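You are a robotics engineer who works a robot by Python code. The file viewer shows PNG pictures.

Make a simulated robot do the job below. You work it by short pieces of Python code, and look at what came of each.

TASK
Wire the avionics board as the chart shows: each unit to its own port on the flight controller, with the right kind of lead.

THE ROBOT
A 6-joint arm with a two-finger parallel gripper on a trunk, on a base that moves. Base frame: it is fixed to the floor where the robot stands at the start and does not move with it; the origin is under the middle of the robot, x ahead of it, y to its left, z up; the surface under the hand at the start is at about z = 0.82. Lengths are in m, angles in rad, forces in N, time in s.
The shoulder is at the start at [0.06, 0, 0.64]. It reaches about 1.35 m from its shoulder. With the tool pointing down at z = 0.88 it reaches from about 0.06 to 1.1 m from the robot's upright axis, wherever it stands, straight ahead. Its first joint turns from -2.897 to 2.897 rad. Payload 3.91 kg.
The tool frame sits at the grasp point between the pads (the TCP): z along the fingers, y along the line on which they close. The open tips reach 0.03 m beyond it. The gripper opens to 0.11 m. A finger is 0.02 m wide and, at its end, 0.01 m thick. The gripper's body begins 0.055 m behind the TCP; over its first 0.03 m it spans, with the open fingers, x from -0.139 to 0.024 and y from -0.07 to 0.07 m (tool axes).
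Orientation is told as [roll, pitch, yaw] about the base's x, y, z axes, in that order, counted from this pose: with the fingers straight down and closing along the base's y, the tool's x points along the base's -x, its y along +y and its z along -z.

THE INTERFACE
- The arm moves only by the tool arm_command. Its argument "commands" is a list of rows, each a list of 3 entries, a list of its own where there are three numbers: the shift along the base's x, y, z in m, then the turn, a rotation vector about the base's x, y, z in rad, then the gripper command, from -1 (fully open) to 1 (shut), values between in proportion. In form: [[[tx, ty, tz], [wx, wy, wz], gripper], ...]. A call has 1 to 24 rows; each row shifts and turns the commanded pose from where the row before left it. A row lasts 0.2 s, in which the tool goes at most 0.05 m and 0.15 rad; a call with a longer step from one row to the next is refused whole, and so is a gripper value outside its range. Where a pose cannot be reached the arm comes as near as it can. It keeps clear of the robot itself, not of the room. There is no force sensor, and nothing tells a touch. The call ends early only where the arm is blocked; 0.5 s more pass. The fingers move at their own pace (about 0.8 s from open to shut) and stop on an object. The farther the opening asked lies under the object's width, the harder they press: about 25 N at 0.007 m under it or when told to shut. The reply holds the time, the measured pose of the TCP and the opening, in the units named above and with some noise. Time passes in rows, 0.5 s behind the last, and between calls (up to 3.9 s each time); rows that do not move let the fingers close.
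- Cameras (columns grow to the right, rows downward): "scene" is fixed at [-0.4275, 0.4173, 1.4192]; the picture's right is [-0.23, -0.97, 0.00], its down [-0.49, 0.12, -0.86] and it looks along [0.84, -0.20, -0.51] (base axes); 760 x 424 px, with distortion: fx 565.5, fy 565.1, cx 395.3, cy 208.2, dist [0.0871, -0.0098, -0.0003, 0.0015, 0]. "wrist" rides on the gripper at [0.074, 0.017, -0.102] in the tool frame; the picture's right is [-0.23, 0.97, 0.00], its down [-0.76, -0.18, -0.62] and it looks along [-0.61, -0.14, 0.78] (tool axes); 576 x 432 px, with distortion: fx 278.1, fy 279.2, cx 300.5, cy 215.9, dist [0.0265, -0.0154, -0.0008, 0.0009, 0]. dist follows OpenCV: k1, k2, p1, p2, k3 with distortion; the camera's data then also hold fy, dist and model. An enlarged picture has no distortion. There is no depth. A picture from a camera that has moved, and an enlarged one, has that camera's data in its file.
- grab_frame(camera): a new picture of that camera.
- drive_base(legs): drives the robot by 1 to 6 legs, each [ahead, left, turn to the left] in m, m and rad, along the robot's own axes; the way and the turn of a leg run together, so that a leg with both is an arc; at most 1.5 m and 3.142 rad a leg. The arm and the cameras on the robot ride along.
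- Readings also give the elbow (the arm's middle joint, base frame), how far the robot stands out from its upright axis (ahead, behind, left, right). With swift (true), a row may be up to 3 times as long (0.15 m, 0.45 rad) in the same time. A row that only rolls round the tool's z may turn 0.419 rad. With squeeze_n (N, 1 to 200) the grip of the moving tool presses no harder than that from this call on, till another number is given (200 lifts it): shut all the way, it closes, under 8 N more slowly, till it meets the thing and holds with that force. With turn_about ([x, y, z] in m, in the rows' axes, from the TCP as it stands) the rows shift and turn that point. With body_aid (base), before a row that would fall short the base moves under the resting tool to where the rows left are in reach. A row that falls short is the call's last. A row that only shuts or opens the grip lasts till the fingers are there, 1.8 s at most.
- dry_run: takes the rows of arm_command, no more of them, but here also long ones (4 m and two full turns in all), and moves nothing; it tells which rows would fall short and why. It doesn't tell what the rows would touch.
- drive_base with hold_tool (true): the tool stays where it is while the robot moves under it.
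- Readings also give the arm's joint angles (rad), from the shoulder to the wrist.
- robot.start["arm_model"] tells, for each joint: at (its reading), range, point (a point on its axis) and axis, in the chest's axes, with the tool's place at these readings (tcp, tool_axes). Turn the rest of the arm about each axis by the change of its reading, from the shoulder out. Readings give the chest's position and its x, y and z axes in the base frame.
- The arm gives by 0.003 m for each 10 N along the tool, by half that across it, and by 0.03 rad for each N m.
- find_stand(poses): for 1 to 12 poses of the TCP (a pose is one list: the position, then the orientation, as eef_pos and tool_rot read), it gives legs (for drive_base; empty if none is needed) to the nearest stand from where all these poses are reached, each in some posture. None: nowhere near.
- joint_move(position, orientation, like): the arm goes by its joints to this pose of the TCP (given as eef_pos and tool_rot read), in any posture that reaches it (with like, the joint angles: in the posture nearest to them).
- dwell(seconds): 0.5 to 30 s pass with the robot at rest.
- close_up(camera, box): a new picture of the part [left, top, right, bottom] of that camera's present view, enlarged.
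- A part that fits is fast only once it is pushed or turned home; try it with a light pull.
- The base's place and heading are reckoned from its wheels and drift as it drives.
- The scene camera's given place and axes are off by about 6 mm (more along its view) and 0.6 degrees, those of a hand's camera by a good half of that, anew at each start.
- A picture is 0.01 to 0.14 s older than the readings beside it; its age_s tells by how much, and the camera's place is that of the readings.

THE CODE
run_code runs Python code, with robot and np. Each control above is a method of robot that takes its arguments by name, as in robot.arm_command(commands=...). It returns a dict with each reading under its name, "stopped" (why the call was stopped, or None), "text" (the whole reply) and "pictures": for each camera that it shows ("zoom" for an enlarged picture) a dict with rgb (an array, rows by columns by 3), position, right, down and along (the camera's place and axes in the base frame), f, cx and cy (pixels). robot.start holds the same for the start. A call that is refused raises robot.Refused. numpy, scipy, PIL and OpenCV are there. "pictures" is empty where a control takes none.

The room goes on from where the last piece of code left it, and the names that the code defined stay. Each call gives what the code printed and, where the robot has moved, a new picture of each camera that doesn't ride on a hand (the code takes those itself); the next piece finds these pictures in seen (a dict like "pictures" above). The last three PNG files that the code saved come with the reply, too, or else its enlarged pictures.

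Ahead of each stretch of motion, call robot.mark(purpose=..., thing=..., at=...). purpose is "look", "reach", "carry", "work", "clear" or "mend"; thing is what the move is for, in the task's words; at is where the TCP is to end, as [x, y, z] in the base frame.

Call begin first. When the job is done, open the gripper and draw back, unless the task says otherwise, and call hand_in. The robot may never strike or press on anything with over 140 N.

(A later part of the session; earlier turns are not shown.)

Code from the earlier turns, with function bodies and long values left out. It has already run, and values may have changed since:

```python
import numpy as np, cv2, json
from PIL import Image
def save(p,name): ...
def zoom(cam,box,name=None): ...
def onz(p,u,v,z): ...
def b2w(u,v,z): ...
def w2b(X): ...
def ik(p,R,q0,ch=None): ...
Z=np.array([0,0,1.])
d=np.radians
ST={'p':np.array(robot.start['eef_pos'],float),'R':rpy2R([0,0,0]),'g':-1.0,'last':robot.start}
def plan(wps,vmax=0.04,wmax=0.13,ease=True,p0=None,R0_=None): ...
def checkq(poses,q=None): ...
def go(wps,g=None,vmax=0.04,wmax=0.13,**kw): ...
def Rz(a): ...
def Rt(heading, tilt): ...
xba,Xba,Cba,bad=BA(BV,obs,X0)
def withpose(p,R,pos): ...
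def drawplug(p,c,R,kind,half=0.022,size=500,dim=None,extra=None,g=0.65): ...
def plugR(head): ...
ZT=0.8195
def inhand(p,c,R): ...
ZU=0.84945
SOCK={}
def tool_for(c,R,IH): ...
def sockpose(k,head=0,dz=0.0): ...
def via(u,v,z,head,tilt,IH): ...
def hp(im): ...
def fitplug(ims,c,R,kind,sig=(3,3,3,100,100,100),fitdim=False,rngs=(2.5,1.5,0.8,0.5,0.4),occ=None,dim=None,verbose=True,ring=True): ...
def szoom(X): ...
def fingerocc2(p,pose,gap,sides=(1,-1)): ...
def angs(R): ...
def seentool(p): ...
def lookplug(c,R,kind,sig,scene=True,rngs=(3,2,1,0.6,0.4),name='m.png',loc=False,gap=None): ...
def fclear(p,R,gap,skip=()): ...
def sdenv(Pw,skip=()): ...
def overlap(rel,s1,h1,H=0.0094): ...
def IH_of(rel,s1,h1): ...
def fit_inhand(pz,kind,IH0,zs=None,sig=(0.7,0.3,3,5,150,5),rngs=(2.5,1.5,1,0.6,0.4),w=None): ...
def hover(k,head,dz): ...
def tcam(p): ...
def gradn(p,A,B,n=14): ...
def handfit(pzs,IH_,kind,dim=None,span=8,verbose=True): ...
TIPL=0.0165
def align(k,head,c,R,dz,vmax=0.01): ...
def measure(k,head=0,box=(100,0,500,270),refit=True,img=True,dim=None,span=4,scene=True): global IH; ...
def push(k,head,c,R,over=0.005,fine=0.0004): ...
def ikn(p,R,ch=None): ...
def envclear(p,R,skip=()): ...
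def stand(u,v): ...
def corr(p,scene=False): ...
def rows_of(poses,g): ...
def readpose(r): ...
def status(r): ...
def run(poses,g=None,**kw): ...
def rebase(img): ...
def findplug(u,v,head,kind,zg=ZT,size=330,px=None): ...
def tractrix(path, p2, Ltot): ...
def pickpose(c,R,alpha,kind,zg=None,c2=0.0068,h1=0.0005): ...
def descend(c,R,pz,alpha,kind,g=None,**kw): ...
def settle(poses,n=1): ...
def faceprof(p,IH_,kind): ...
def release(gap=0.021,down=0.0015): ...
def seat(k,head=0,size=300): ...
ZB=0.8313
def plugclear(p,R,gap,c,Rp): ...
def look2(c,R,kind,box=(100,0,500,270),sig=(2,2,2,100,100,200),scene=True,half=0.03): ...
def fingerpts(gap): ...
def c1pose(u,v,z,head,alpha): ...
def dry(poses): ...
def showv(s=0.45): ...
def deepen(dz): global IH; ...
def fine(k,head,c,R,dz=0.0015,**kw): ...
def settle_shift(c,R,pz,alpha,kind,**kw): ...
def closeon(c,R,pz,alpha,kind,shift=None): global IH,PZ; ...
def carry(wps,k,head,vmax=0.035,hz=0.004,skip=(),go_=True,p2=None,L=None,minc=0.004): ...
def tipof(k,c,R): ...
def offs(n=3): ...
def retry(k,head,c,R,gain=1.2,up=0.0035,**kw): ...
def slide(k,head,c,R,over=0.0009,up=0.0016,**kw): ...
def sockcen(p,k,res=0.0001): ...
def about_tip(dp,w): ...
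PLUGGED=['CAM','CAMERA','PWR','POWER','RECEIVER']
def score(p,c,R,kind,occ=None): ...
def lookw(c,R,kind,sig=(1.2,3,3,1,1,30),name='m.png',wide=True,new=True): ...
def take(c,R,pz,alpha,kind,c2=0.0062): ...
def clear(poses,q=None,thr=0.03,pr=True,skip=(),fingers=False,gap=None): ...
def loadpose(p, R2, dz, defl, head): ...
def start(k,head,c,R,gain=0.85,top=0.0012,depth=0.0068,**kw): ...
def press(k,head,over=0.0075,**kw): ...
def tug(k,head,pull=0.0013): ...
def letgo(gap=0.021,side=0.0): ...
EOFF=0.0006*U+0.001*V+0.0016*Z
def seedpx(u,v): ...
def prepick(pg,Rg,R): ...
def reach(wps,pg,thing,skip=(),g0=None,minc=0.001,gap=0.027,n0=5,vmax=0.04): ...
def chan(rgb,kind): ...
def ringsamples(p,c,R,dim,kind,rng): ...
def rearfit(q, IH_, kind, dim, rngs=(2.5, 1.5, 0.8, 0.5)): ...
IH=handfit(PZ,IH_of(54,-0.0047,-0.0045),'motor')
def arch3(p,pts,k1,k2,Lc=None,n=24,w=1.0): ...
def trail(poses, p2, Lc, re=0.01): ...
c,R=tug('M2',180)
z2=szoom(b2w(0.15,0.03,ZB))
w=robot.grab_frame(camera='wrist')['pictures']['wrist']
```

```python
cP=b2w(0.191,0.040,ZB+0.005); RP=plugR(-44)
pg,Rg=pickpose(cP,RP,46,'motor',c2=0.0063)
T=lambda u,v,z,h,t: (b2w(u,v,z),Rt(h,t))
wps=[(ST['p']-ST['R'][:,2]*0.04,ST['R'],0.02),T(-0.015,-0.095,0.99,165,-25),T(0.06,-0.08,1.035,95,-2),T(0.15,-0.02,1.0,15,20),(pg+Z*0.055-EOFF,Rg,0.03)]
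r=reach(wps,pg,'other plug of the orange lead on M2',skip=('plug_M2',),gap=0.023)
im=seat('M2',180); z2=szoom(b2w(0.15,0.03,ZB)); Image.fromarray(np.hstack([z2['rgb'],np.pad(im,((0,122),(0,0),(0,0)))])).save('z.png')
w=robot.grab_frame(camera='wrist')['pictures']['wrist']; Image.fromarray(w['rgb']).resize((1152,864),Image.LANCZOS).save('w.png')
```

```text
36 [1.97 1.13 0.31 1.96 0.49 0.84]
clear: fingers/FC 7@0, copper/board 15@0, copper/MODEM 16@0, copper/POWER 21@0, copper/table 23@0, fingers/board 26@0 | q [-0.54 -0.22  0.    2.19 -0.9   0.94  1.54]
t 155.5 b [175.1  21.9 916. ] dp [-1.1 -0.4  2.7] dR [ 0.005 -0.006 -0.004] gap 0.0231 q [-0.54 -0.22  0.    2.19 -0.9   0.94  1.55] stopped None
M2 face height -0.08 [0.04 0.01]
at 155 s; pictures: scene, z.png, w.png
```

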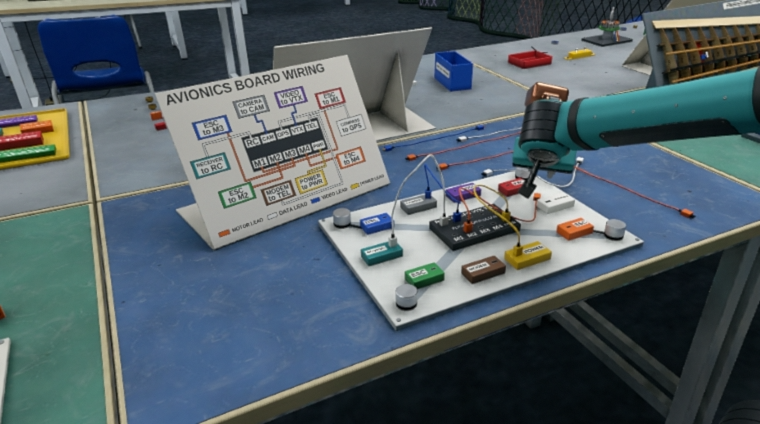

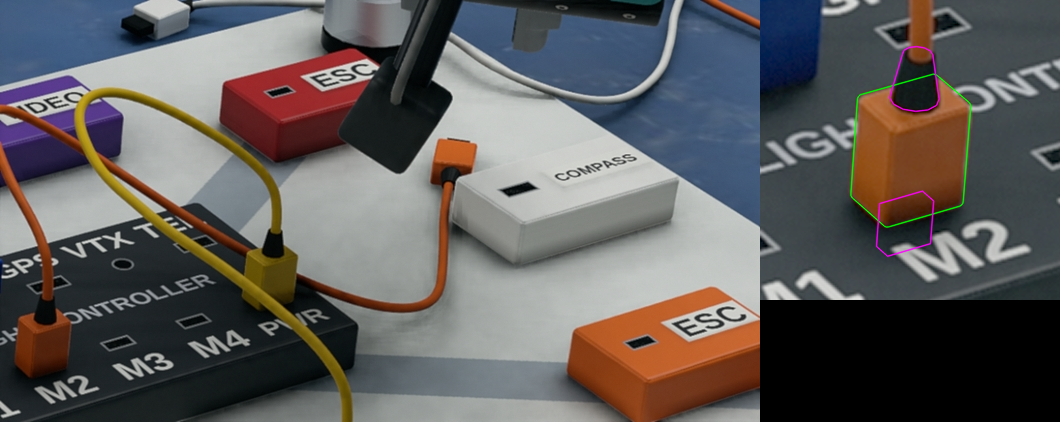

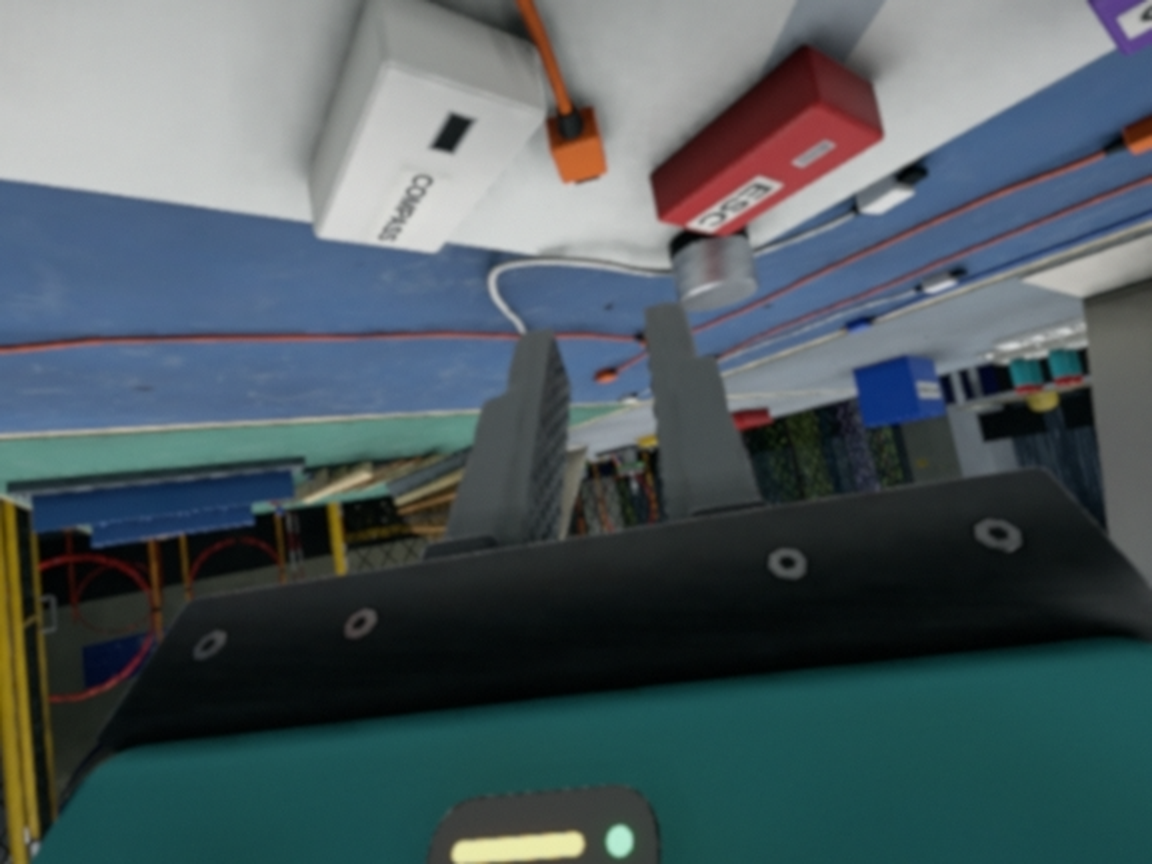

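```python
c,R,pz=look2(cP,RP,'motor',box=(120,0,480,200),sig=(3,3,0.5,50,50,200))
for hh in (-35,-45,-55,-65):
    for al in (48,44):
        for (c2,h1,gap,lat) in ((0.0063,0.0005,0.022,0),(0.0075,0.002,0.019,0.001),(0.008,0.003,0.018,0.001)):
            Rh=plugR(hh); pg,Rg=pickpose(c,Rh,al,'motor',zg=ZB,c2=c2,h1=h1); pg=pg+Rh[:,1]*lat; print(hh,al,c2,h1,gap,envclear(pg,Rg),'|',fclear(pg,Rg,gap),plugclear(pg,Rg,gap,c,R))
```

```text
loc n 23 med 0.031 inl 1.00 dx [ 1.29  1.14 -0.67  0.4   0.4   1.7 ] sd [0.14 0.22 0.13 1.64 1.52 2.1 ]
fit n [85, 67] [0, 21] med 0.074 inl 0.92 dx [  0.22   2.63  -0.43   5.27  11.05 -20.01] sd [0.36 0.04 0.22 8.43 8.96 4.97] dr -0.14 
plug [189.3  42.  835.9] [-45.1   0.6   0.3]
C1 in plug axes (mm) [-8.27 -1.94 51.77] tilt 46.8 y-axis [-0.02   1.     0.003]
-35 48 0.0063 0.0005 0.022 cam/FC 20, cam/POWER 21 | COMPASS -3.6 board 0.5 table 12.3 [2.5 3.6]
-35 48 0.0075 0.002 0.019 cam/FC 20, cam/POWER 23 | COMPASS -1.4 board 2.0 table 13.8 [2.  1.2]
-35 48 0.008 0.003 0.018 cam/FC 20, cam/POWER 23 | COMPASS -0.5 board 3.0 table 14.8 [1.6 0.9]
-35 44 0.0063 0.0005 0.022 cam/FC 27, cam/POWER 29 | COMPASS -3.3 board 0.5 table 12.3 [2.5 3.5]
-35 44 0.0075 0.002 0.019 cam/FC 27, cam/POWER 31 | COMPASS -1.2 board 2.0 table 13.8 [2.1 1.3]
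-35 44 0.008 0.003 0.018 cam/FC 28, cam/POWER 32 | COMPASS -0.5 board 3.0 table 14.8 [1.5 0.8]
-45 48 0.0063 0.0005 0.022 cam/FC 11, cam/plug_PWR 14 | COMPASS -4.1 board 0.5 table 12.3 [4. 4.]
-45 48 0.0075 0.002 0.019 cam/plug_PWR 12, cam/FC 13 | COMPASS -1.5 board 2.0 table 13.8 [3.5 1.5]
-45 48 0.008 0.003 0.018 cam/plug_PWR 12, cam/FC 13 | COMPASS -0.8 board 3.0 table 14.8 [3. 1.]
-45 44 0.0063 0.0005 0.022 cam/plug_PWR 14, cam/FC 21 | COMPASS -3.3 board 0.5 table 12.3 [4. 4.]
-45 44 0.0075 0.002 0.019 cam/plug_PWR 13, cam/FC 22 | COMPASS -1.5 board 2.0 table 13.8 [3.5 1.5]
-45 44 0.008 0.003 0.018 cam/plug_PWR 13, cam/FC 23 | COMPASS -0.8 board 3.0 table 14.8 [3. 1.]
-55 48 0.0063 0.0005 0.022 cam/plug_PWR -1, cam/FC 8 | COMPASS -3.6 board 0.5 table 12.3 [3.7 2.6]
-55 48 0.0075 0.002 0.019 cam/plug_PWR -2, cam/FC 10 | COMPASS -1.4 board 2.0 table 13.8 [3.2 0.1]
-55 48 0.008 0.003 0.018 cam/plug_PWR -2, cam/FC 11 | COMPASS -0.4 board 3.0 table 14.8 [ 2.8 -0.3]
-55 44 0.0063 0.0005 0.022 cam/plug_PWR 1, cam/FC 18 | COMPASS -3.3 board 0.5 table 12.3 [3.6 2.6]
-55 44 0.0075 0.002 0.019 cam/plug_PWR 0, cam/FC 20 | COMPASS -0.9 board 2.0 table 13.8 [3.2 0.2]
-55 44 0.008 0.003 0.018 cam/plug_PWR 0, cam/FC 21 | COMPASS -0.2 board 3.0 table 14.8 [ 2.8 -0.2]
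-65 48 0.0063 0.0005 0.022 cam/plug_PWR 2, cam/FC 8 | COMPASS -2.9 board 0.5 table 12.3 [2.9 1.4]
-65 48 0.0075 0.002 0.019 cam/plug_PWR 3, cam/FC 10 | COMPASS -0.1 board 2.0 table 13.8 [ 2.6 -0.6]
-65 48 0.008 0.003 0.018 cam/plug_PWR 2, cam/FC 11 | COMPASS 0.6 board 3.0 red 14.6 [ 2.2 -1.2]
-65 44 0.0063 0.0005 0.022 cam/plug_PWR 3, cam/FC 18 | COMPASS -2.2 board 0.5 table 12.3 [2.8 1.4]
-65 44 0.0075 0.002 0.019 cam/plug_PWR 4, cam/FC 20 | COMPASS -0.1 board 2.0 table 13.8 [ 2.4 -0.8]
-65 44 0.008 0.003 0.018 cam/plug_PWR 4, cam/FC 21 | COMPASS 0.9 board 3.0 red 14.6 [ 2.2 -1.2]
at 155 s; pictures: m.png
```

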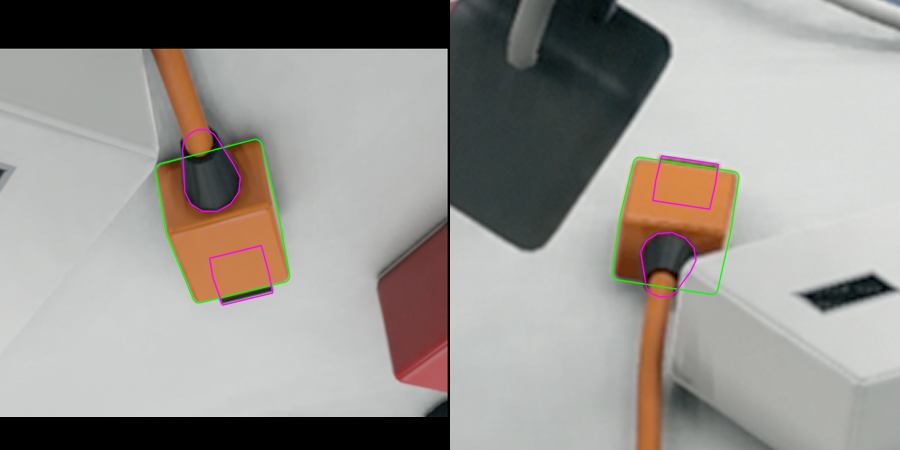

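```python
pt,Rt_=seentool(pz); Rh=plugR(-41); al=47
pg,Rg=pickpose(c,Rh,al,'motor',zg=ZB,c2=0.0063,h1=0.0005); dR=Rg@Rt_.T; off=ST['p']-pt
P_=[pg+Rh@[0.007,0.0015,0.02],pg+Rh@[0.007,0.0015,0.002],pg+Rh@[0.004,0.0115,0.0015],pg+Rh@[0.0,0.009,0.0003]]
for p_ in P_: print(envclear(p_,Rg),'|',fclear(p_,Rg,0.023),plugclear(p_,Rg,0.023,c,R))
wps=[(P_[0]+off,dR@ST['R'],0.02),(P_[1]+off,dR@ST['R'],0.01)]
robot.mark(purpose='reach',thing='other plug of the orange lead on M2',at=[float(x) for x in P_[-1]])
go(wps,vmax=0.02)
c,R,pz=look2(c,R,'motor',box=(120,0,480,220),sig=(1,2,0.5,50,50,100),scene=False); pt,Rt_=seentool(pz); print('err',np.round(Rh.T@(pt-P_[1])*1e3,1),fclear(pt,Rt_,0.023))
```

```text
cam/plug_PWR 22, cam/FC 34 | COMPASS 11.6 red 19.0 board 20.5 [12.4 11.4]
cam/FC 16, cam/plug_PWR 17 | COMPASS 0.7 board 2.5 red 11.2 [5.4 2.5]
cam/plug_PWR 12, cam/FC 15 | COMPASS 0.9 board 2.0 red 6.9 [15.4 -4.8]
cam/FC 15, cam/plug_PWR 16 | COMPASS -0.7 board 0.8 red 11.6 [12.9 -4.3]
t 156.8 b [177.4  28.4 862.5] dp [-1.7 -0.2  3.4] dR [ 0.003 -0.005 -0.006] gap 0.0226 q [-0.52 -0.19  0.    2.27 -0.99  0.83  1.63] stopped None
loc n 17 med 0.102 inl 0.88 dx [ 1.27 -0.53 -0.19  1.53 -0.29  1.05] sd [0.15 0.18 0.05 0.82 0.79 2.35]
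fit n [41] [3] med 0.046 inl 0.87 dx [   0.32    0.9     0.08  -24.44    4.38 -119.23] sd [ 0.85  0.15  0.24 15.2   9.97 17.88] dr -0.07 
plug [188.9  42.9 836. ] [-52.    0.8  -1.2]
C1 in plug axes (mm) [-1.54 -0.25 -0.68] tilt 47.4 y-axis [-0.188  0.982  0.017]
err [-0.8 -0.5  1.5] COMPASS 0.9 board 4.0 red 12.2
at 157 s; pictures: scene, m.png
```

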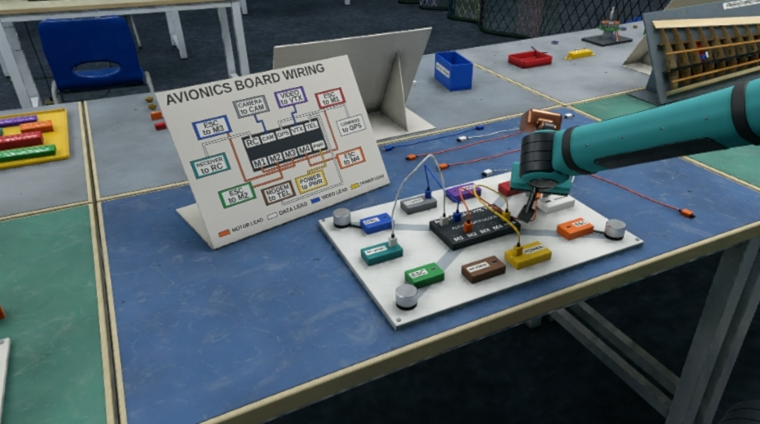

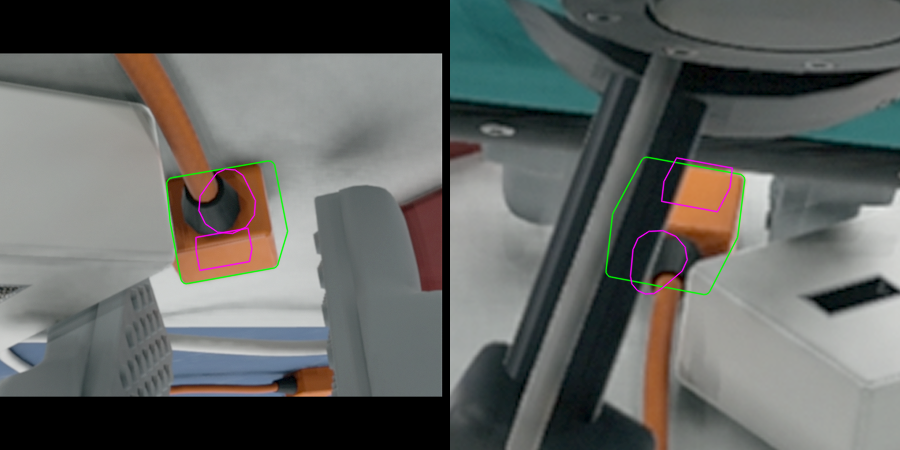

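```python
for gap in (0.023,0.020):
  for f_,l_ in ((0.006,0.008),(0.004,0.014),(0.002,0.016),(0.0,0.012),(0.0,0.014)):
    p_=pg+Rh@[f_,l_,0.0008]; print(gap,f_,l_,envclear(p_,Rg),'|',fclear(p_,Rg,gap))
Image.fromarray(np.zeros((8,8,3),np.uint8)).save('n.png')
```

```text
0.023 0.006 0.008 cam/plug_PWR 12, cam/FC 14 | COMPASS 0.2 board 1.3 red 7.7
0.023 0.004 0.014 cam/plug_PWR 10, cam/FC 14 | board 1.3 COMPASS 1.8 red 5.3
0.023 0.002 0.016 cam/plug_PWR 10, cam/FC 14 | board 1.3 COMPASS 1.6 red 5.5
0.023 0.0 0.012 cam/plug_PWR 14, cam/FC 15 | COMPASS 0.2 board 1.3 red 9.6
0.023 0.0 0.014 cam/plug_PWR 13, cam/FC 14 | COMPASS 0.2 board 1.3 red 8.3
0.02 0.006 0.008 cam/plug_PWR 12, cam/FC 14 | COMPASS 0.4 board 1.3 red 8.7
0.02 0.004 0.014 cam/plug_PWR 10, cam/FC 14 | board 1.3 COMPASS 2.8 red 6.3
0.02 0.002 0.016 cam/plug_PWR 10, cam/FC 14 | board 1.3 COMPASS 2.6 red 6.5
0.02 0.0 0.012 cam/plug_PWR 14, cam/FC 15 | COMPASS 0.2 board 1.3 red 10.6
0.02 0.0 0.014 cam/plug_PWR 13, cam/FC 14 | COMPASS 0.2 board 1.3 red 9.3
at 157 s; pictures: n.png
```

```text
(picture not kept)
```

```python
off=ST['p']-pt
Q=[pg+Rh@[0.005,0.009,0.0028],pg+Rh@[0.002,0.0145,0.0024],pg+Rh@[0.0005,0.012,0.0016]]
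for p_ in Q: print(fclear(p_,Rg,0.023))
run([(Q[0]+off,ST['R']),(Q[1]+off,ST['R']),(Q[1]+off,ST['R']),(Q[2]+off,ST['R'])])
c,R,pz=lookw(c+Rh[:,1]*0.0095,Rh,'motor',sig=(0.7,3,3,1,1,30))
sh=settle_shift(c,R,pz,al,'motor',c2=0.0065,h1=0.0018); print(np.round(Rh.T@sh*1e3,1))
```

```text
COMPASS 2.2 board 3.3 red 7.8
COMPASS 1.9 board 2.9 red 6.5
COMPASS 1.0 board 2.1 red 9.2
t 158.2 b [165.1  32.4 860.5] dp [-0.7  0.3  3.3] dR [ 0.003 -0.004 -0.005] gap 0.023 q [-0.55 -0.18  0.    2.26 -1.    0.85  1.65] stopped None
scores [np.int64(44), np.int64(26), np.int64(46), np.int64(55), np.int64(23), np.int64(65), np.int64(37), np.int64(37), np.int64(40)] plug [183.3  47.6 836.2] [-42.2  -0.   -0. ]
C1 in plug axes (mm) [-5.89  3.69 -4.28] tilt 47.0 y-axis [-0.018  1.    -0.004]
[-1.3 -3.7  1.1]
at 158 s; pictures: scene, m.png
```

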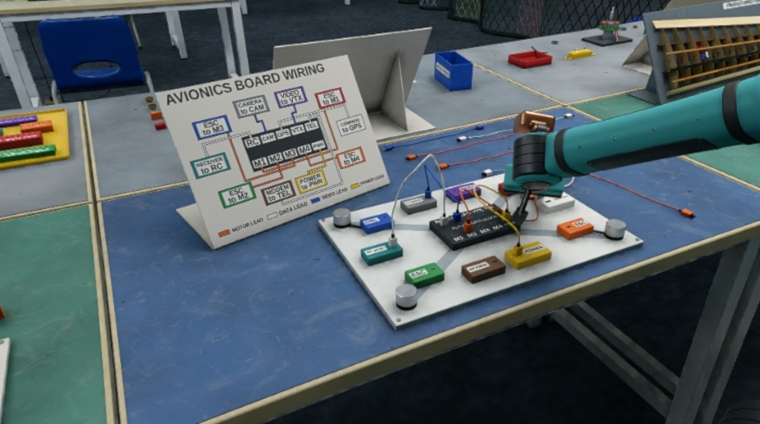

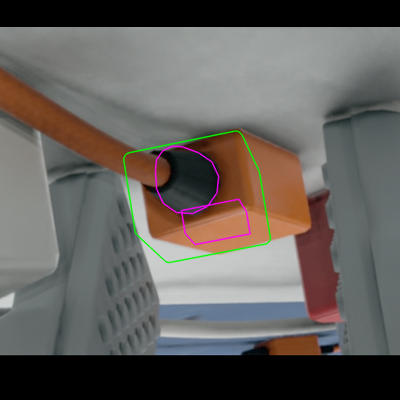

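```python
def multifit(pzs,c,head,kind,dhs=(-20,-10,0,10,20),offs_=((0,0),(0.002,0),(-0.002,0),(0,0.0015),(0,-0.0015)),sig=(1.5,3,1,60,60,200),occ=None,name='m.png'):
    pz=pzs[0]; occ=occ or [fingerocc2(pz,seentool(pz),ST['last']['finger_gap'],(1,))]; out=[]
    for dh in dhs:
        for a,b in offs_:
            R0_=plugR(head+dh); c2,R2,_=fitplug(pzs,c+R0_@[0,a,b],R0_,kind,sig=sig,rngs=(1.5,1,0.6,0.4),occ=occ,verbose=False); out.append((score(pz,c2,R2,kind,occ[0]),c2,R2))
    s,c2,R2=max(out,key=lambda a:a[0]); print('best scores',sorted([int(a[0]) for a in out])[-4:],'plug',np.round(w2b(c2)*1000,1),angs(R2)); inhand(pz,c2,R2)
    Image.fromarray(drawplug(pz,c2,R2,kind,half=0.024,size=500)).save(name); return c2,R2
c,R=multifit([pz],c+Rh[:,1]*0.003,-22,'motor',dhs=(-8,0,8))
```

```text
best scores [119, 119, 119, 119] plug [182.3  51.  835.7] [-23.9   0.3   0.3]
C1 in plug axes (mm) [-7.11  3.   -3.84] tilt 46.0 y-axis [ 0.297  0.955 -0.007]
at 158 s; pictures: m.png
```

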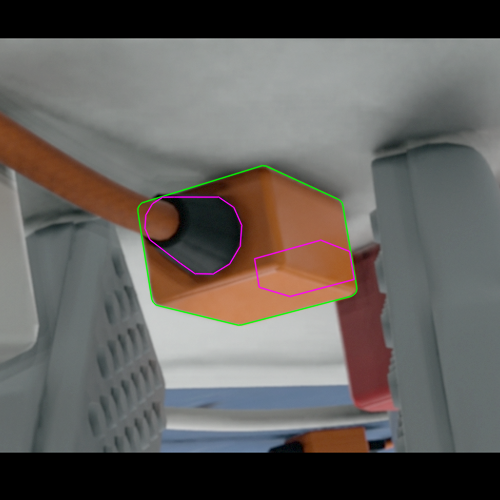

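```python
Rc=Rz(d(-17.2))@R
closeon(c,Rc,pz,al,'motor',None); print(IH[0]*1e3)
```

```text
t 158.7 b [165.3  31.9 860.3] dp [-1.1  0.   3.1] dR [ 0.003 -0.004 -0.005] gap 0.013 q [-0.55 -0.18  0.    2.26 -1.    0.85  1.65] stopped None
ring n 28 med 0.06 dr 0.06 rel cands [(np.float64(46.5), 1.57), (np.float64(40.3), 0.04), (np.float64(48.8), 0.03), (np.float64(50.4), 0.03)]
C1 in plug axes (mm) [-7.97 -0.13 -4.6 ] tilt 46.5 y-axis [-0.  1. -0.]
[ 1.1728437   0.13007115 32.61245532]
at 159 s; pictures: scene, m.png
```

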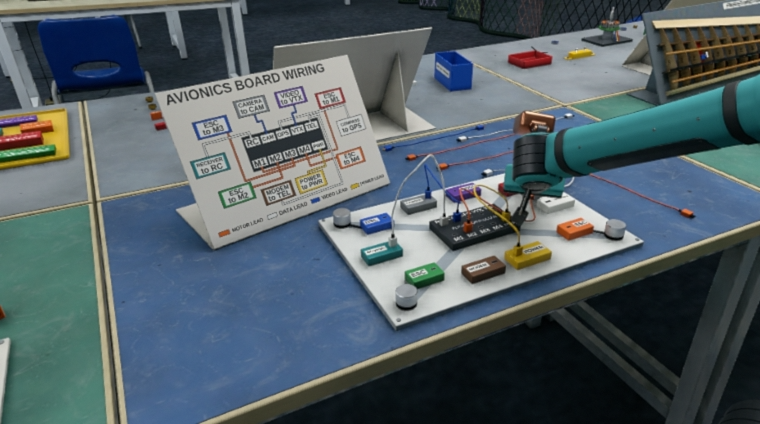

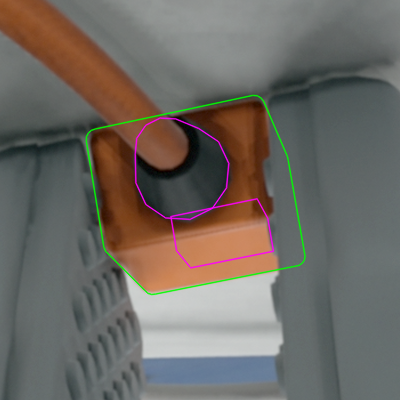

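```python
def cablecheck(pb,k,Lc):
    A=b2w(*SOCK[k][:2],ZU+0.026+0.01); dd=[np.linalg.norm(p+R@(IH[0]-IH[1][:,0]*0.027)-A)+0.02 for p,R in pb]; print('cable use max %.0f of %.0f'%(max(dd)*1e3,Lc*1e3),np.round(np.array(dd)[::4]*1e3).astype(int).tolist()); return max(dd)
wps=[(ST['p']+Z*0.022,ST['R'],0.02),via(0.165,0.068,0.93,-35,42,IH),via(0.088,0.065,1.06,10,35,IH),via(0.0,0.008,1.135,75,25,IH),via(-0.075,-0.058,1.115,135,5,IH),via(-0.137,-0.108,1.02,172,-28,IH),via(-0.147,-0.101,0.925,180,-43,IH)]
pb=carry(wps,'green',180,go_=False,minc=0.0015); assert cablecheck(pb,'M2',0.343)<0.325
pb=carry(wps,'green',180,minc=0.0015)
c,R=measure('green',180)
w=robot.grab_frame(camera='wrist')['pictures']['wrist']; save(w,'w.png')
```

```text
41 [1.65 1.2  0.32 1.88 0.29 0.99]
clear: fingers/COMPASS 8@0, fingers/board 9@0, fingers/green 13@40, fingers/red 14@0, cam/plug_PWR 15@0, fingers/table 21@0 | q [-1.2  -0.23  0.    2.24 -0.85  0.85 -1.68]
seated: copper/table 15, copper/board 47
cable use max 286 of 343 [220, 216, 238, 263, 284, 282, 274, 268, 242, 180, 161]
41 [1.65 1.2  0.32 1.88 0.29 0.99]
clear: fingers/COMPASS 8@0, fingers/board 9@0, fingers/green 13@40, fingers/red 14@0, cam/plug_PWR 15@0, fingers/table 21@0 | q [-1.2  -0.23  0.    2.24 -0.85  0.85 -1.68]
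seated: copper/table 15, copper/board 47
t 168.4 b [-145.2 -124.   894.2] dp [-4.5 -1.8  3. ] dR [-0.002  0.01  -0.005] gap 0.0129 q [-1.21 -0.24  0.    2.23 -0.84  0.87 -1.69] stopped None
loc n 64 med 0.040 inl 0.97 dx [-0.13 -1.01  0.52  2.16  2.44  5.09] sd [0.06 0.07 0.13 0.72 1.22 0.38]
ring n 29 med 0.05 dr -0.03 rel cands [(np.float64(45.4), 1.56), (np.float64(47.7), 0.05), (np.float64(47.5), 0.05), (np.float64(48.2), 0.04)]
C1 in plug axes (mm) [-7.98 -0.15 -4.33] tilt 45.4 y-axis [-0.  1.  0.]
tip-socket (u,v,z) mm [ 2.24 -4.5   4.38] rot err mrad (u,v,z) [-28.   3.  -0.]
at 168 s; pictures: scene, m.png, w.png
```

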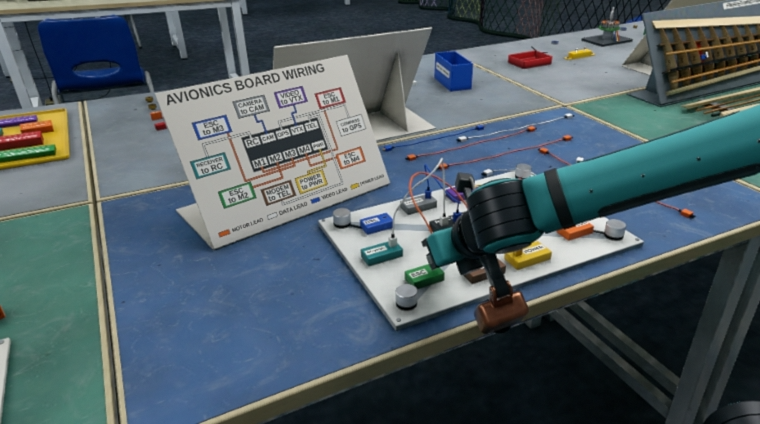

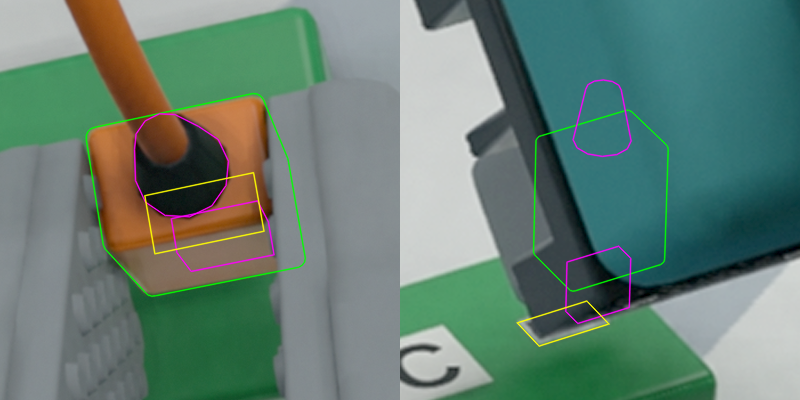

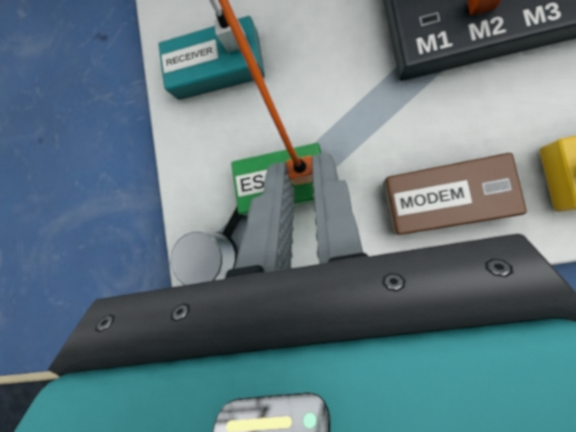

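```python
c,R=measure('green',180); offs(1)
```

```text
loc n 63 med 0.040 inl 0.98 dx [-0.13 -1.01  0.52  2.19  2.5   5.09] sd [0.06 0.07 0.13 0.72 1.22 0.38]
ring n 28 med 0.05 dr -0.04 rel cands [(np.float64(45.5), 1.57), (np.float64(42.0), 0.11), (np.float64(41.8), 0.11), (np.float64(48.3), 0.07)]
C1 in plug axes (mm) [-7.98 -0.16 -4.34] tilt 45.5 y-axis [-0.  1. -0.]
tip-socket (u,v,z) mm [ 2.25 -4.47  4.37] rot err mrad (u,v,z) [-26.   3.  -0.]
 off [ 2.83 -3.25  1.83] [-8.5  2.7 -0.1]
at 168 s; pictures: m.png
```

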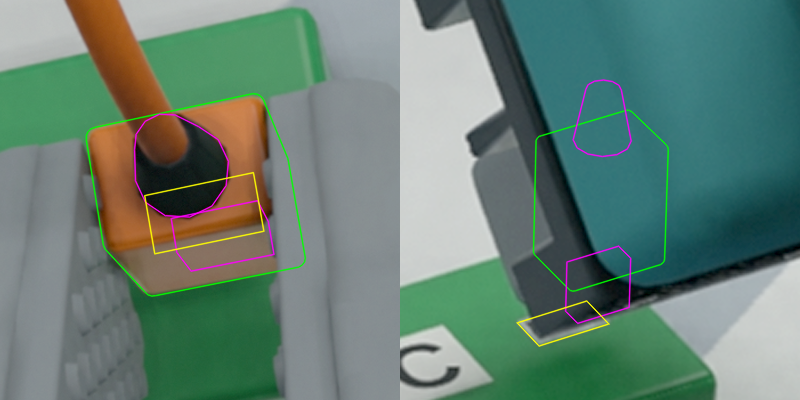

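```python
p,R2,_=align('green',180,c,R,0.0022); e=(c+R[:,0]*TIPL-b2w(*SOCK['green'][:2],ZU))*[1,1,0]
run([(p+0.15*e,R2)]*2); c,R=measure('green',180); offs(1)
t=tipof('green',c,R)
if np.hypot(*t[:2])<2.2:
    c,R=start('green',180,c,R)
    if tipof('green',c,R)[2]<-1.5: c,R=press('green',180)
```

```text
t 169.0 b [-147.9 -118.9  891.7] dp [-2.4 -0.5  3.3] dR [-0.003  0.009 -0.006] gap 0.0129 q [-1.21 -0.23  0.    2.24 -0.88  0.86 -1.66] stopped None
loc n 61 med 0.037 inl 0.98 dx [-1.73 -1.6  -0.05  1.31  2.67  4.66] sd [0.06 0.08 0.13 0.73 1.22 0.4 ]
ring n 28 med 0.04 dr -0.03 rel cands [(np.float64(45.5), 1.44), (np.float64(41.9), 0.14), (np.float64(49.1), 0.09)]
C1 in plug axes (mm) [-7.97 -0.16 -4.34] tilt 45.5 y-axis [-0.  1. -0.]
tip-socket (u,v,z) mm [ 0.4  -0.48  2.  ] rot err mrad (u,v,z) [ 0. -3. -0.]
 off [ 2.88 -3.06  1.63] [-8.2 -0.1 -0.4]
t 170.6 b [-148.4 -119.1  883.7] dp [-4.  -0.7  3.9] dR [ 0.001  0.001 -0.003] gap 0.0129 q [-1.21 -0.23  0.    2.25 -0.89  0.84 -1.64] stopped None
loc n 60 med 0.033 inl 0.98 dx [-0.18 -1.62  0.16  2.68  0.05  3.02] sd [0.05 0.07 0.12 0.73 1.17 0.4 ]
ring n 28 med 0.04 dr -0.05 rel cands [(np.float64(44.1), 0.43), (np.float64(44.5), 0.42), (np.float64(49.0), 0.21), (np.float64(41.6), 0.15)]
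C1 in plug axes (mm) [-8.04 -0.16 -4.22] tilt 44.1 y-axis [-0.  1. -0.]
tip-socket (u,v,z) mm [ 0.15  0.21 -5.14] rot err mrad (u,v,z) [-27.   2.   1.]
 off [ 2.97 -2.98  3.3 ] [-1.1  1.7  0.9]
t 171.5 b [-146.4 -118.5  881.8] dp [-3.9 -2.7 10.1] dR [ 0.009 -0.011 -0.003] gap 0.0129 q [-1.21 -0.22  0.    2.25 -0.9   0.84 -1.63] stopped None
loc n 58 med 0.028 inl 0.98 dx [-0.91 -0.4  -1.55  3.37  1.96  3.62] sd [0.05 0.07 0.12 0.76 1.18 0.4 ]
ring n 27 med 0.04 dr -0.05 rel cands [(np.float64(43.3), 0.97), (np.float64(47.0), 0.13), (np.float64(47.9), 0.12), (np.float64(40.6), 0.1)]
C1 in plug axes (mm) [-8.08 -0.1  -4.22] tilt 43.3 y-axis [-0.  1.  0.]
tip-socket (u,v,z) mm [-0.22 -0.18 -7.59] rot err mrad (u,v,z) [-35.   7.   2.]
 off [ 2.7  -3.68  9.25] [12.4  6.9  1.3]
at 172 s; pictures: scene, m.png
```

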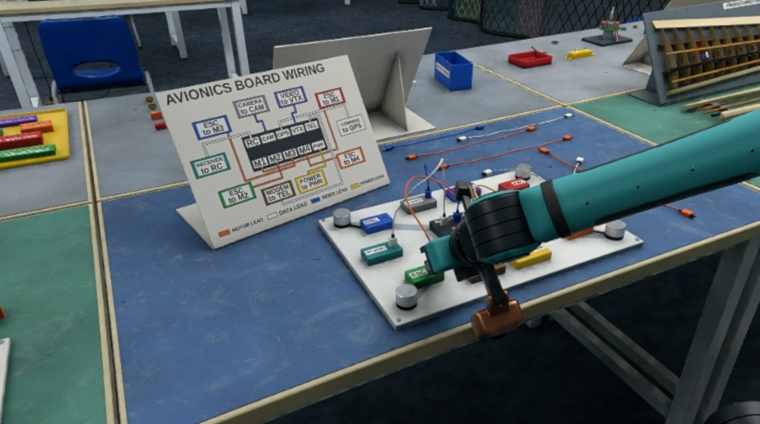

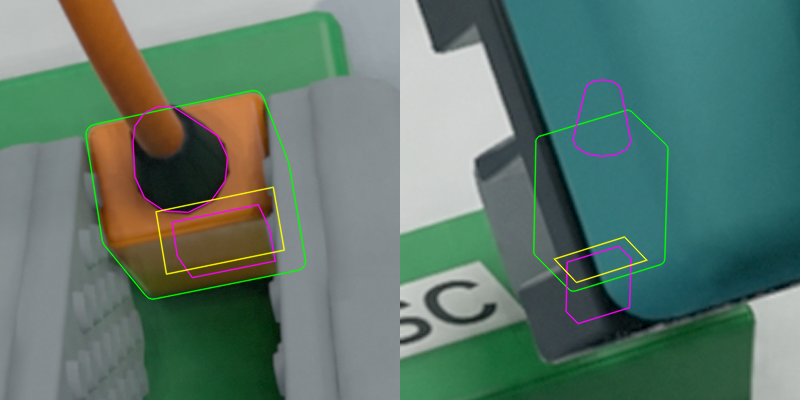

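```python
c,R=tug('green',180)
assert tipof('green',c,R)[2]<-6.8
PLUGGED.append('green'); letgo(0.022)
za=withpose(zoom('scene',[470,110,650,210]),*Cba[3]); Image.fromarray(za['rgb']).resize((1520,844),Image.LANCZOS).save('z.png')
zb=withpose(zoom('scene',[370,110,550,210]),*Cba[3]); Image.fromarray(zb['rgb']).resize((1520,844),Image.LANCZOS).save('z2.png')
```

```text
t 172.2 b [-146.2 -118.7  881.8] dp [-1.8 -2.4  1.7] dR [0.005 0.01  0.   ] gap 0.0129 q [-1.21 -0.23  0.    2.26 -0.9   0.83 -1.63] stopped None
loc n 32 med 0.021 inl 1.00 dx [-1.03 -0.34 -1.56  1.64  0.55  3.53] sd [0.07 0.1  0.14 1.73 1.82 0.51]
C1 in plug axes (mm) [-8.08 -0.1  -4.22] tilt 43.3 y-axis [-0.  1. -0.]
tip-socket (u,v,z) mm [-0.22 -0.2  -7.56] rot err mrad (u,v,z) [-34.   6.   5.]
rose 0.02
 off [ 2.67 -2.17  0.29] [-7.   6.2  4.2]
t 172.9 b [-145.8 -118.2  881.5] dp [-1.6 -2.8  2.7] dR [ 0.004  0.009 -0.001] gap 0.0222 q [-1.21 -0.23  0.    2.26 -0.9   0.83 -1.64] stopped None
at 173 s; pictures: scene, m.png, z.png, z2.png
```

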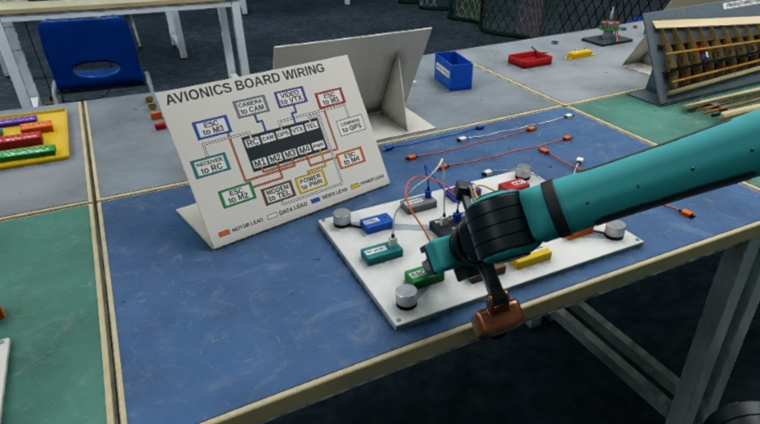

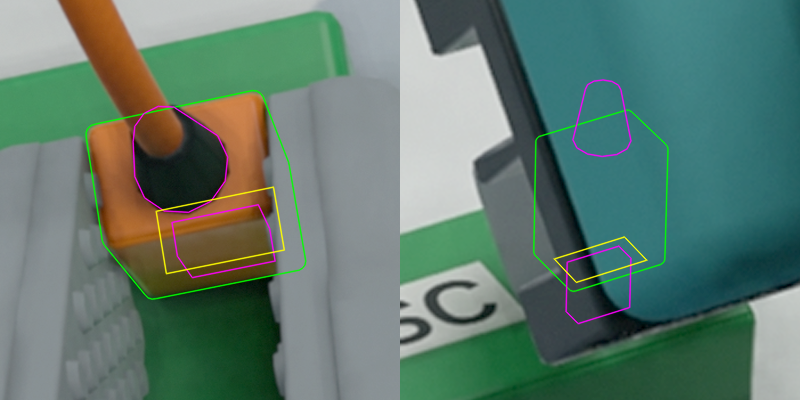

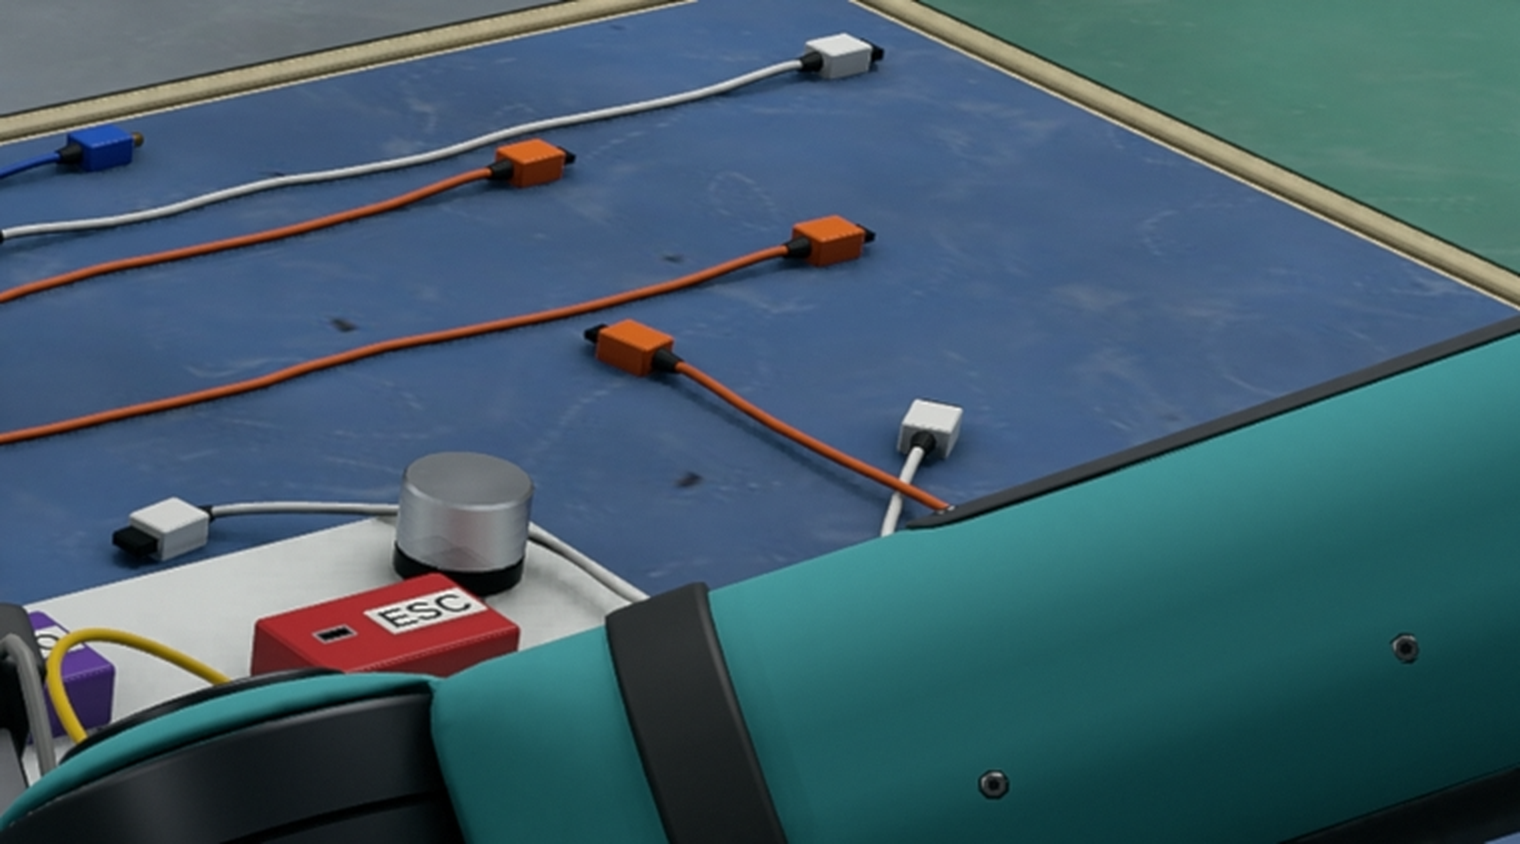

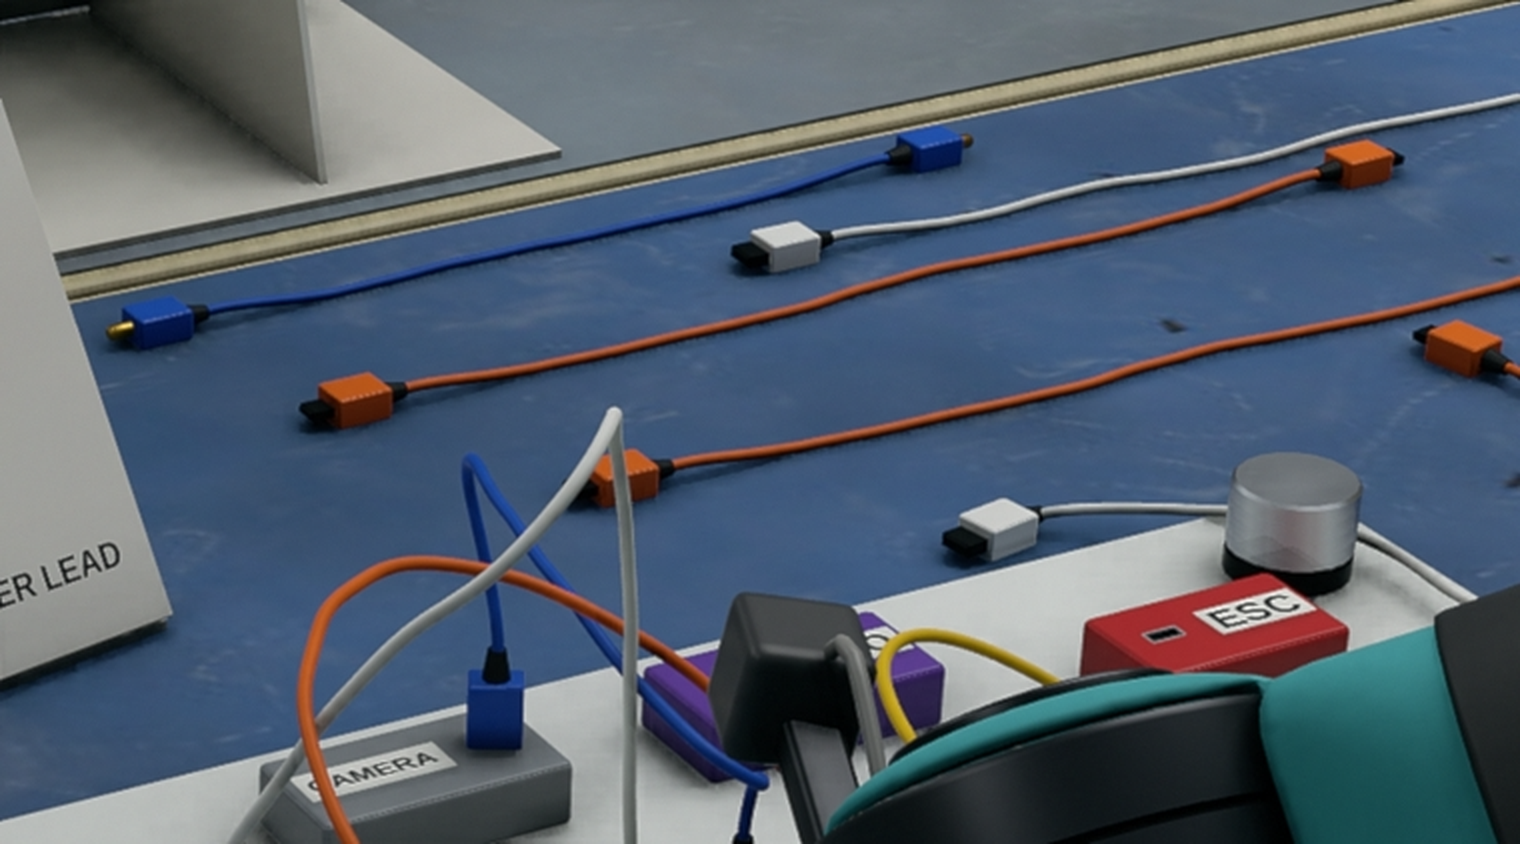

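```python
c0=onz(za,634/2,347/2,ZT+0.005); cP,RP,im=findplug(*w2b(c0)[:2],5,'motor'); Image.fromarray(im).save('m.png')
q0=np.array([-0.05,0.19,0,1.93,1.08,0.2,-1.2])
def trypick(u,v,head,al,zg=ZT,h0=0,q=None):
    pg,Rg=pickpose(b2w(u,v,zg+0.005),plugR(head),al,'motor',c2=0.0063)
    pa=b2w(0.25,0.0,1.05); qa,e=ik(pa,Rt(0,0),np.array([-0.1,-0.2,0,1.9,0,1.4,0.3]))
    n=int(abs(head)/40)+1; wps=[(pa+(pg+Z*0.1-pa)*s,Rt(head*s,al*s)) for s in np.linspace(0,1,n+1)[1:]]+[(pg,Rg)]
    pb=plan(wps,p0=pa,R0_=Rt(0,0)); qs,m=checkq(pb,qa); print((u,v,head,al),'margins',np.round(m,2),end=' '); clear(pb[-1:],q=qs[-1])
for hd in (-175,-150,-120,-90): trypick(0.42,-0.13,hd,54)
trypick(0.371,0.24,5,54)
print(envclear(*tool_for(*sockpose('orange',0),IH_of(53,-0.0048,-0.0047))))
print(envclear(*tool_for(*sockpose('M4',180),IH_of(53,-0.0048,-0.0047))))
```

```text
fit n [86] [0] med 0.085 inl 0.91 dx [-0.41  0.32 -0.    0.12  0.08 75.51] sd [ 0.09  0.09  0.01  1.    1.   20.75] dr 0.00 
motor [371.6 238.1 824.5] [9.3 0.  0. ]
(0.42, -0.13, -175, 54) margins [ 2.71  1.2   0.53  2.28 -0.03  0.24] clear: cam/table 11@0 | q [ 0.11  0.11  0.    2.03 -0.36  1.87  2.76]
(0.42, -0.13, -150, 54) margins [2.7  1.18 0.45 2.19 0.11 0.47] clear: cam/table 11@0 | q [-0.01  0.04  0.    2.12 -0.59  1.74  2.53]
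(0.42, -0.13, -120, 54) margins [2.69 1.13 0.31 2.03 0.37 0.73] clear: cam/table 11@0, cam/board 11@0 | q [-0.12 -0.1   0.    2.26 -0.84  1.51  2.28]
(0.42, -0.13, -90, 54) margins [2.7  1.06 0.15 1.81 0.52 0.98] clear: cam/board -1@0, cam/motor2 3@0, cam/table 11@0 | q [-0.16 -0.27  0.    2.41 -1.05  1.19  2.02]
(0.371, 0.24, 5, 54) margins [2.74 1.33 0.51 1.55 0.53 1.46] clear: cam/table 11@0 | q [ 0.09  0.09  0.    2.06  1.31  0.34 -1.54]
copper/board 8, copper/red 8
copper/POWER 7, copper/board 9
at 173 s; pictures: m.png
```

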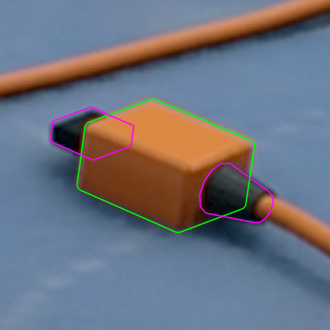

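```python
RP=plugR(7); pg,Rg=pickpose(cP,RP,54,'motor',c2=0.0063)
wps=[(ST['p']-ST['R'][:,2]*0.04,ST['R'],0.02),T(-0.115,-0.165,0.99,165,-28),T(0.03,-0.11,1.05,105,0),T(0.22,0.05,1.02,45,28),T(0.345,0.17,0.93,14,48)]+prepick(pg,Rg,RP)
r=reach(wps,pg,'orange motor lead for the orange ESC',skip=('plug_green',))
im=seat('green',180)
c,R,pz=lookw(cP,RP,'motor')
z2=withpose(zoom('scene',[360,150,540,300]),*Cba[3]); Image.fromarray(np.hstack([z2['rgb'],np.pad(im,((0,122),(0,0),(0,0)))])).save('z.png')
```

```text
34 [1.6  1.15 0.31 1.61 0.47 1.21]
clear: fingers/green 8@0, fingers/table 15@33, copper/table 19@0, cam/table 25@33, fingers/board 26@0 | q [ 0.1   0.07  0.    2.05  1.25  0.39 -1.51]
t 181.6 b [375.1 206.2 861.2] dp [-1.1 -0.7  1.1] dR [ 0.009  0.002 -0.001] gap 0.027 q [ 0.11  0.06  0.    2.05  1.25  0.4  -1.5 ] stopped None
green face height 0.23 [-0.2   0.03]
scores [np.int64(42), np.int64(20), np.int64(118)] plug [373.5 238.3 825. ] [10.3 -0.  -0. ]
C1 in plug axes (mm) [-11.34   2.36  11.99] tilt 54.0 y-axis [0.059 0.998 0.008]
at 182 s; pictures: scene, m.png, z.png
```

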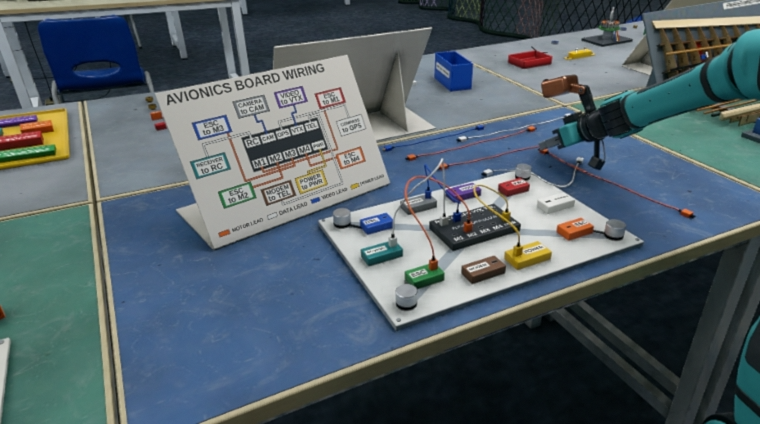

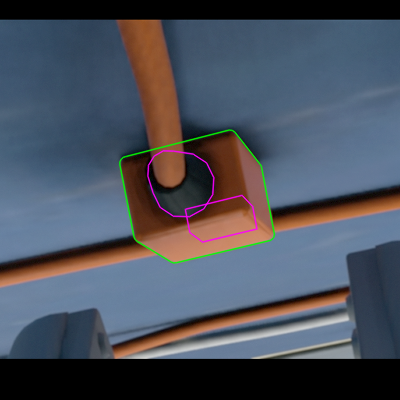

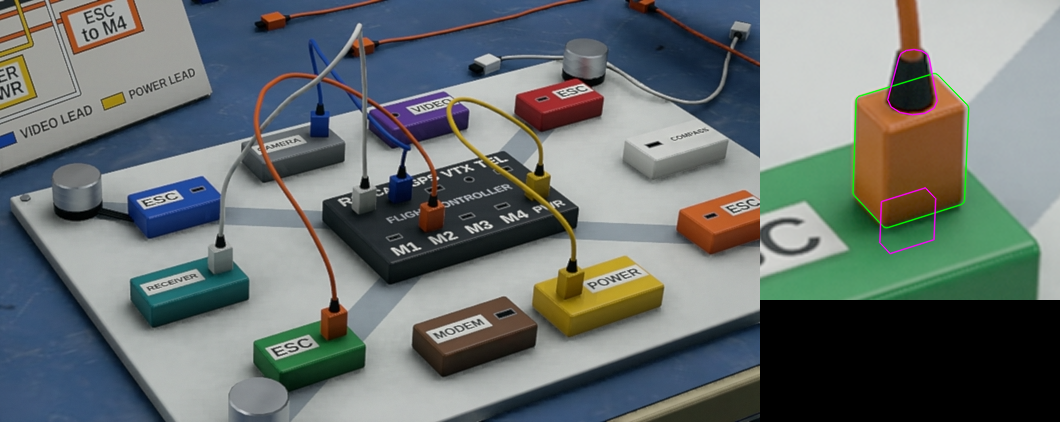

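```python
take(c,R,pz,54,'motor'); print(IH[0]*1e3)
```

```text
t 182.3 b [377.7 212.2 847.4] dp [-1.3 -1.2  3.6] dR [0.006 0.001 0.   ] gap 0.027 q [ 0.12  0.09  0.    2.05  1.3   0.44 -1.61] stopped None
scores [np.int64(105), np.int64(105), np.int64(105), np.int64(105), np.int64(105)] plug [373.2 237.7 824.4] [10.8 -0.  -0. ]
C1 in plug axes (mm) [-5.69 -0.91 -3.18] tilt 54.0 y-axis [ 0.004  1.    -0.002]
shift [-0.2  0.9 -1.3]
t 183.3 b [377.8 211.8 846.3] dp [-1.8 -1.4  3.8] dR [0.008 0.002 0.001] gap 0.0131 q [ 0.12  0.09  0.    2.05  1.31  0.45 -1.62] stopped None
ring n 24 med 0.06 dr 0.08 rel cands [(np.float64(53.2), 2.37), (np.float64(46.6), 2.09), (np.float64(49.8), 1.26), (np.float64(56.3), 0.13)]
C1 in plug axes (mm) [-5.68 -0.04 -4.85] tilt 53.2 y-axis [-0.  1. -0.]
[ 2.71439198  0.04489749 31.63837251]
at 183 s; pictures: scene, m.png
```

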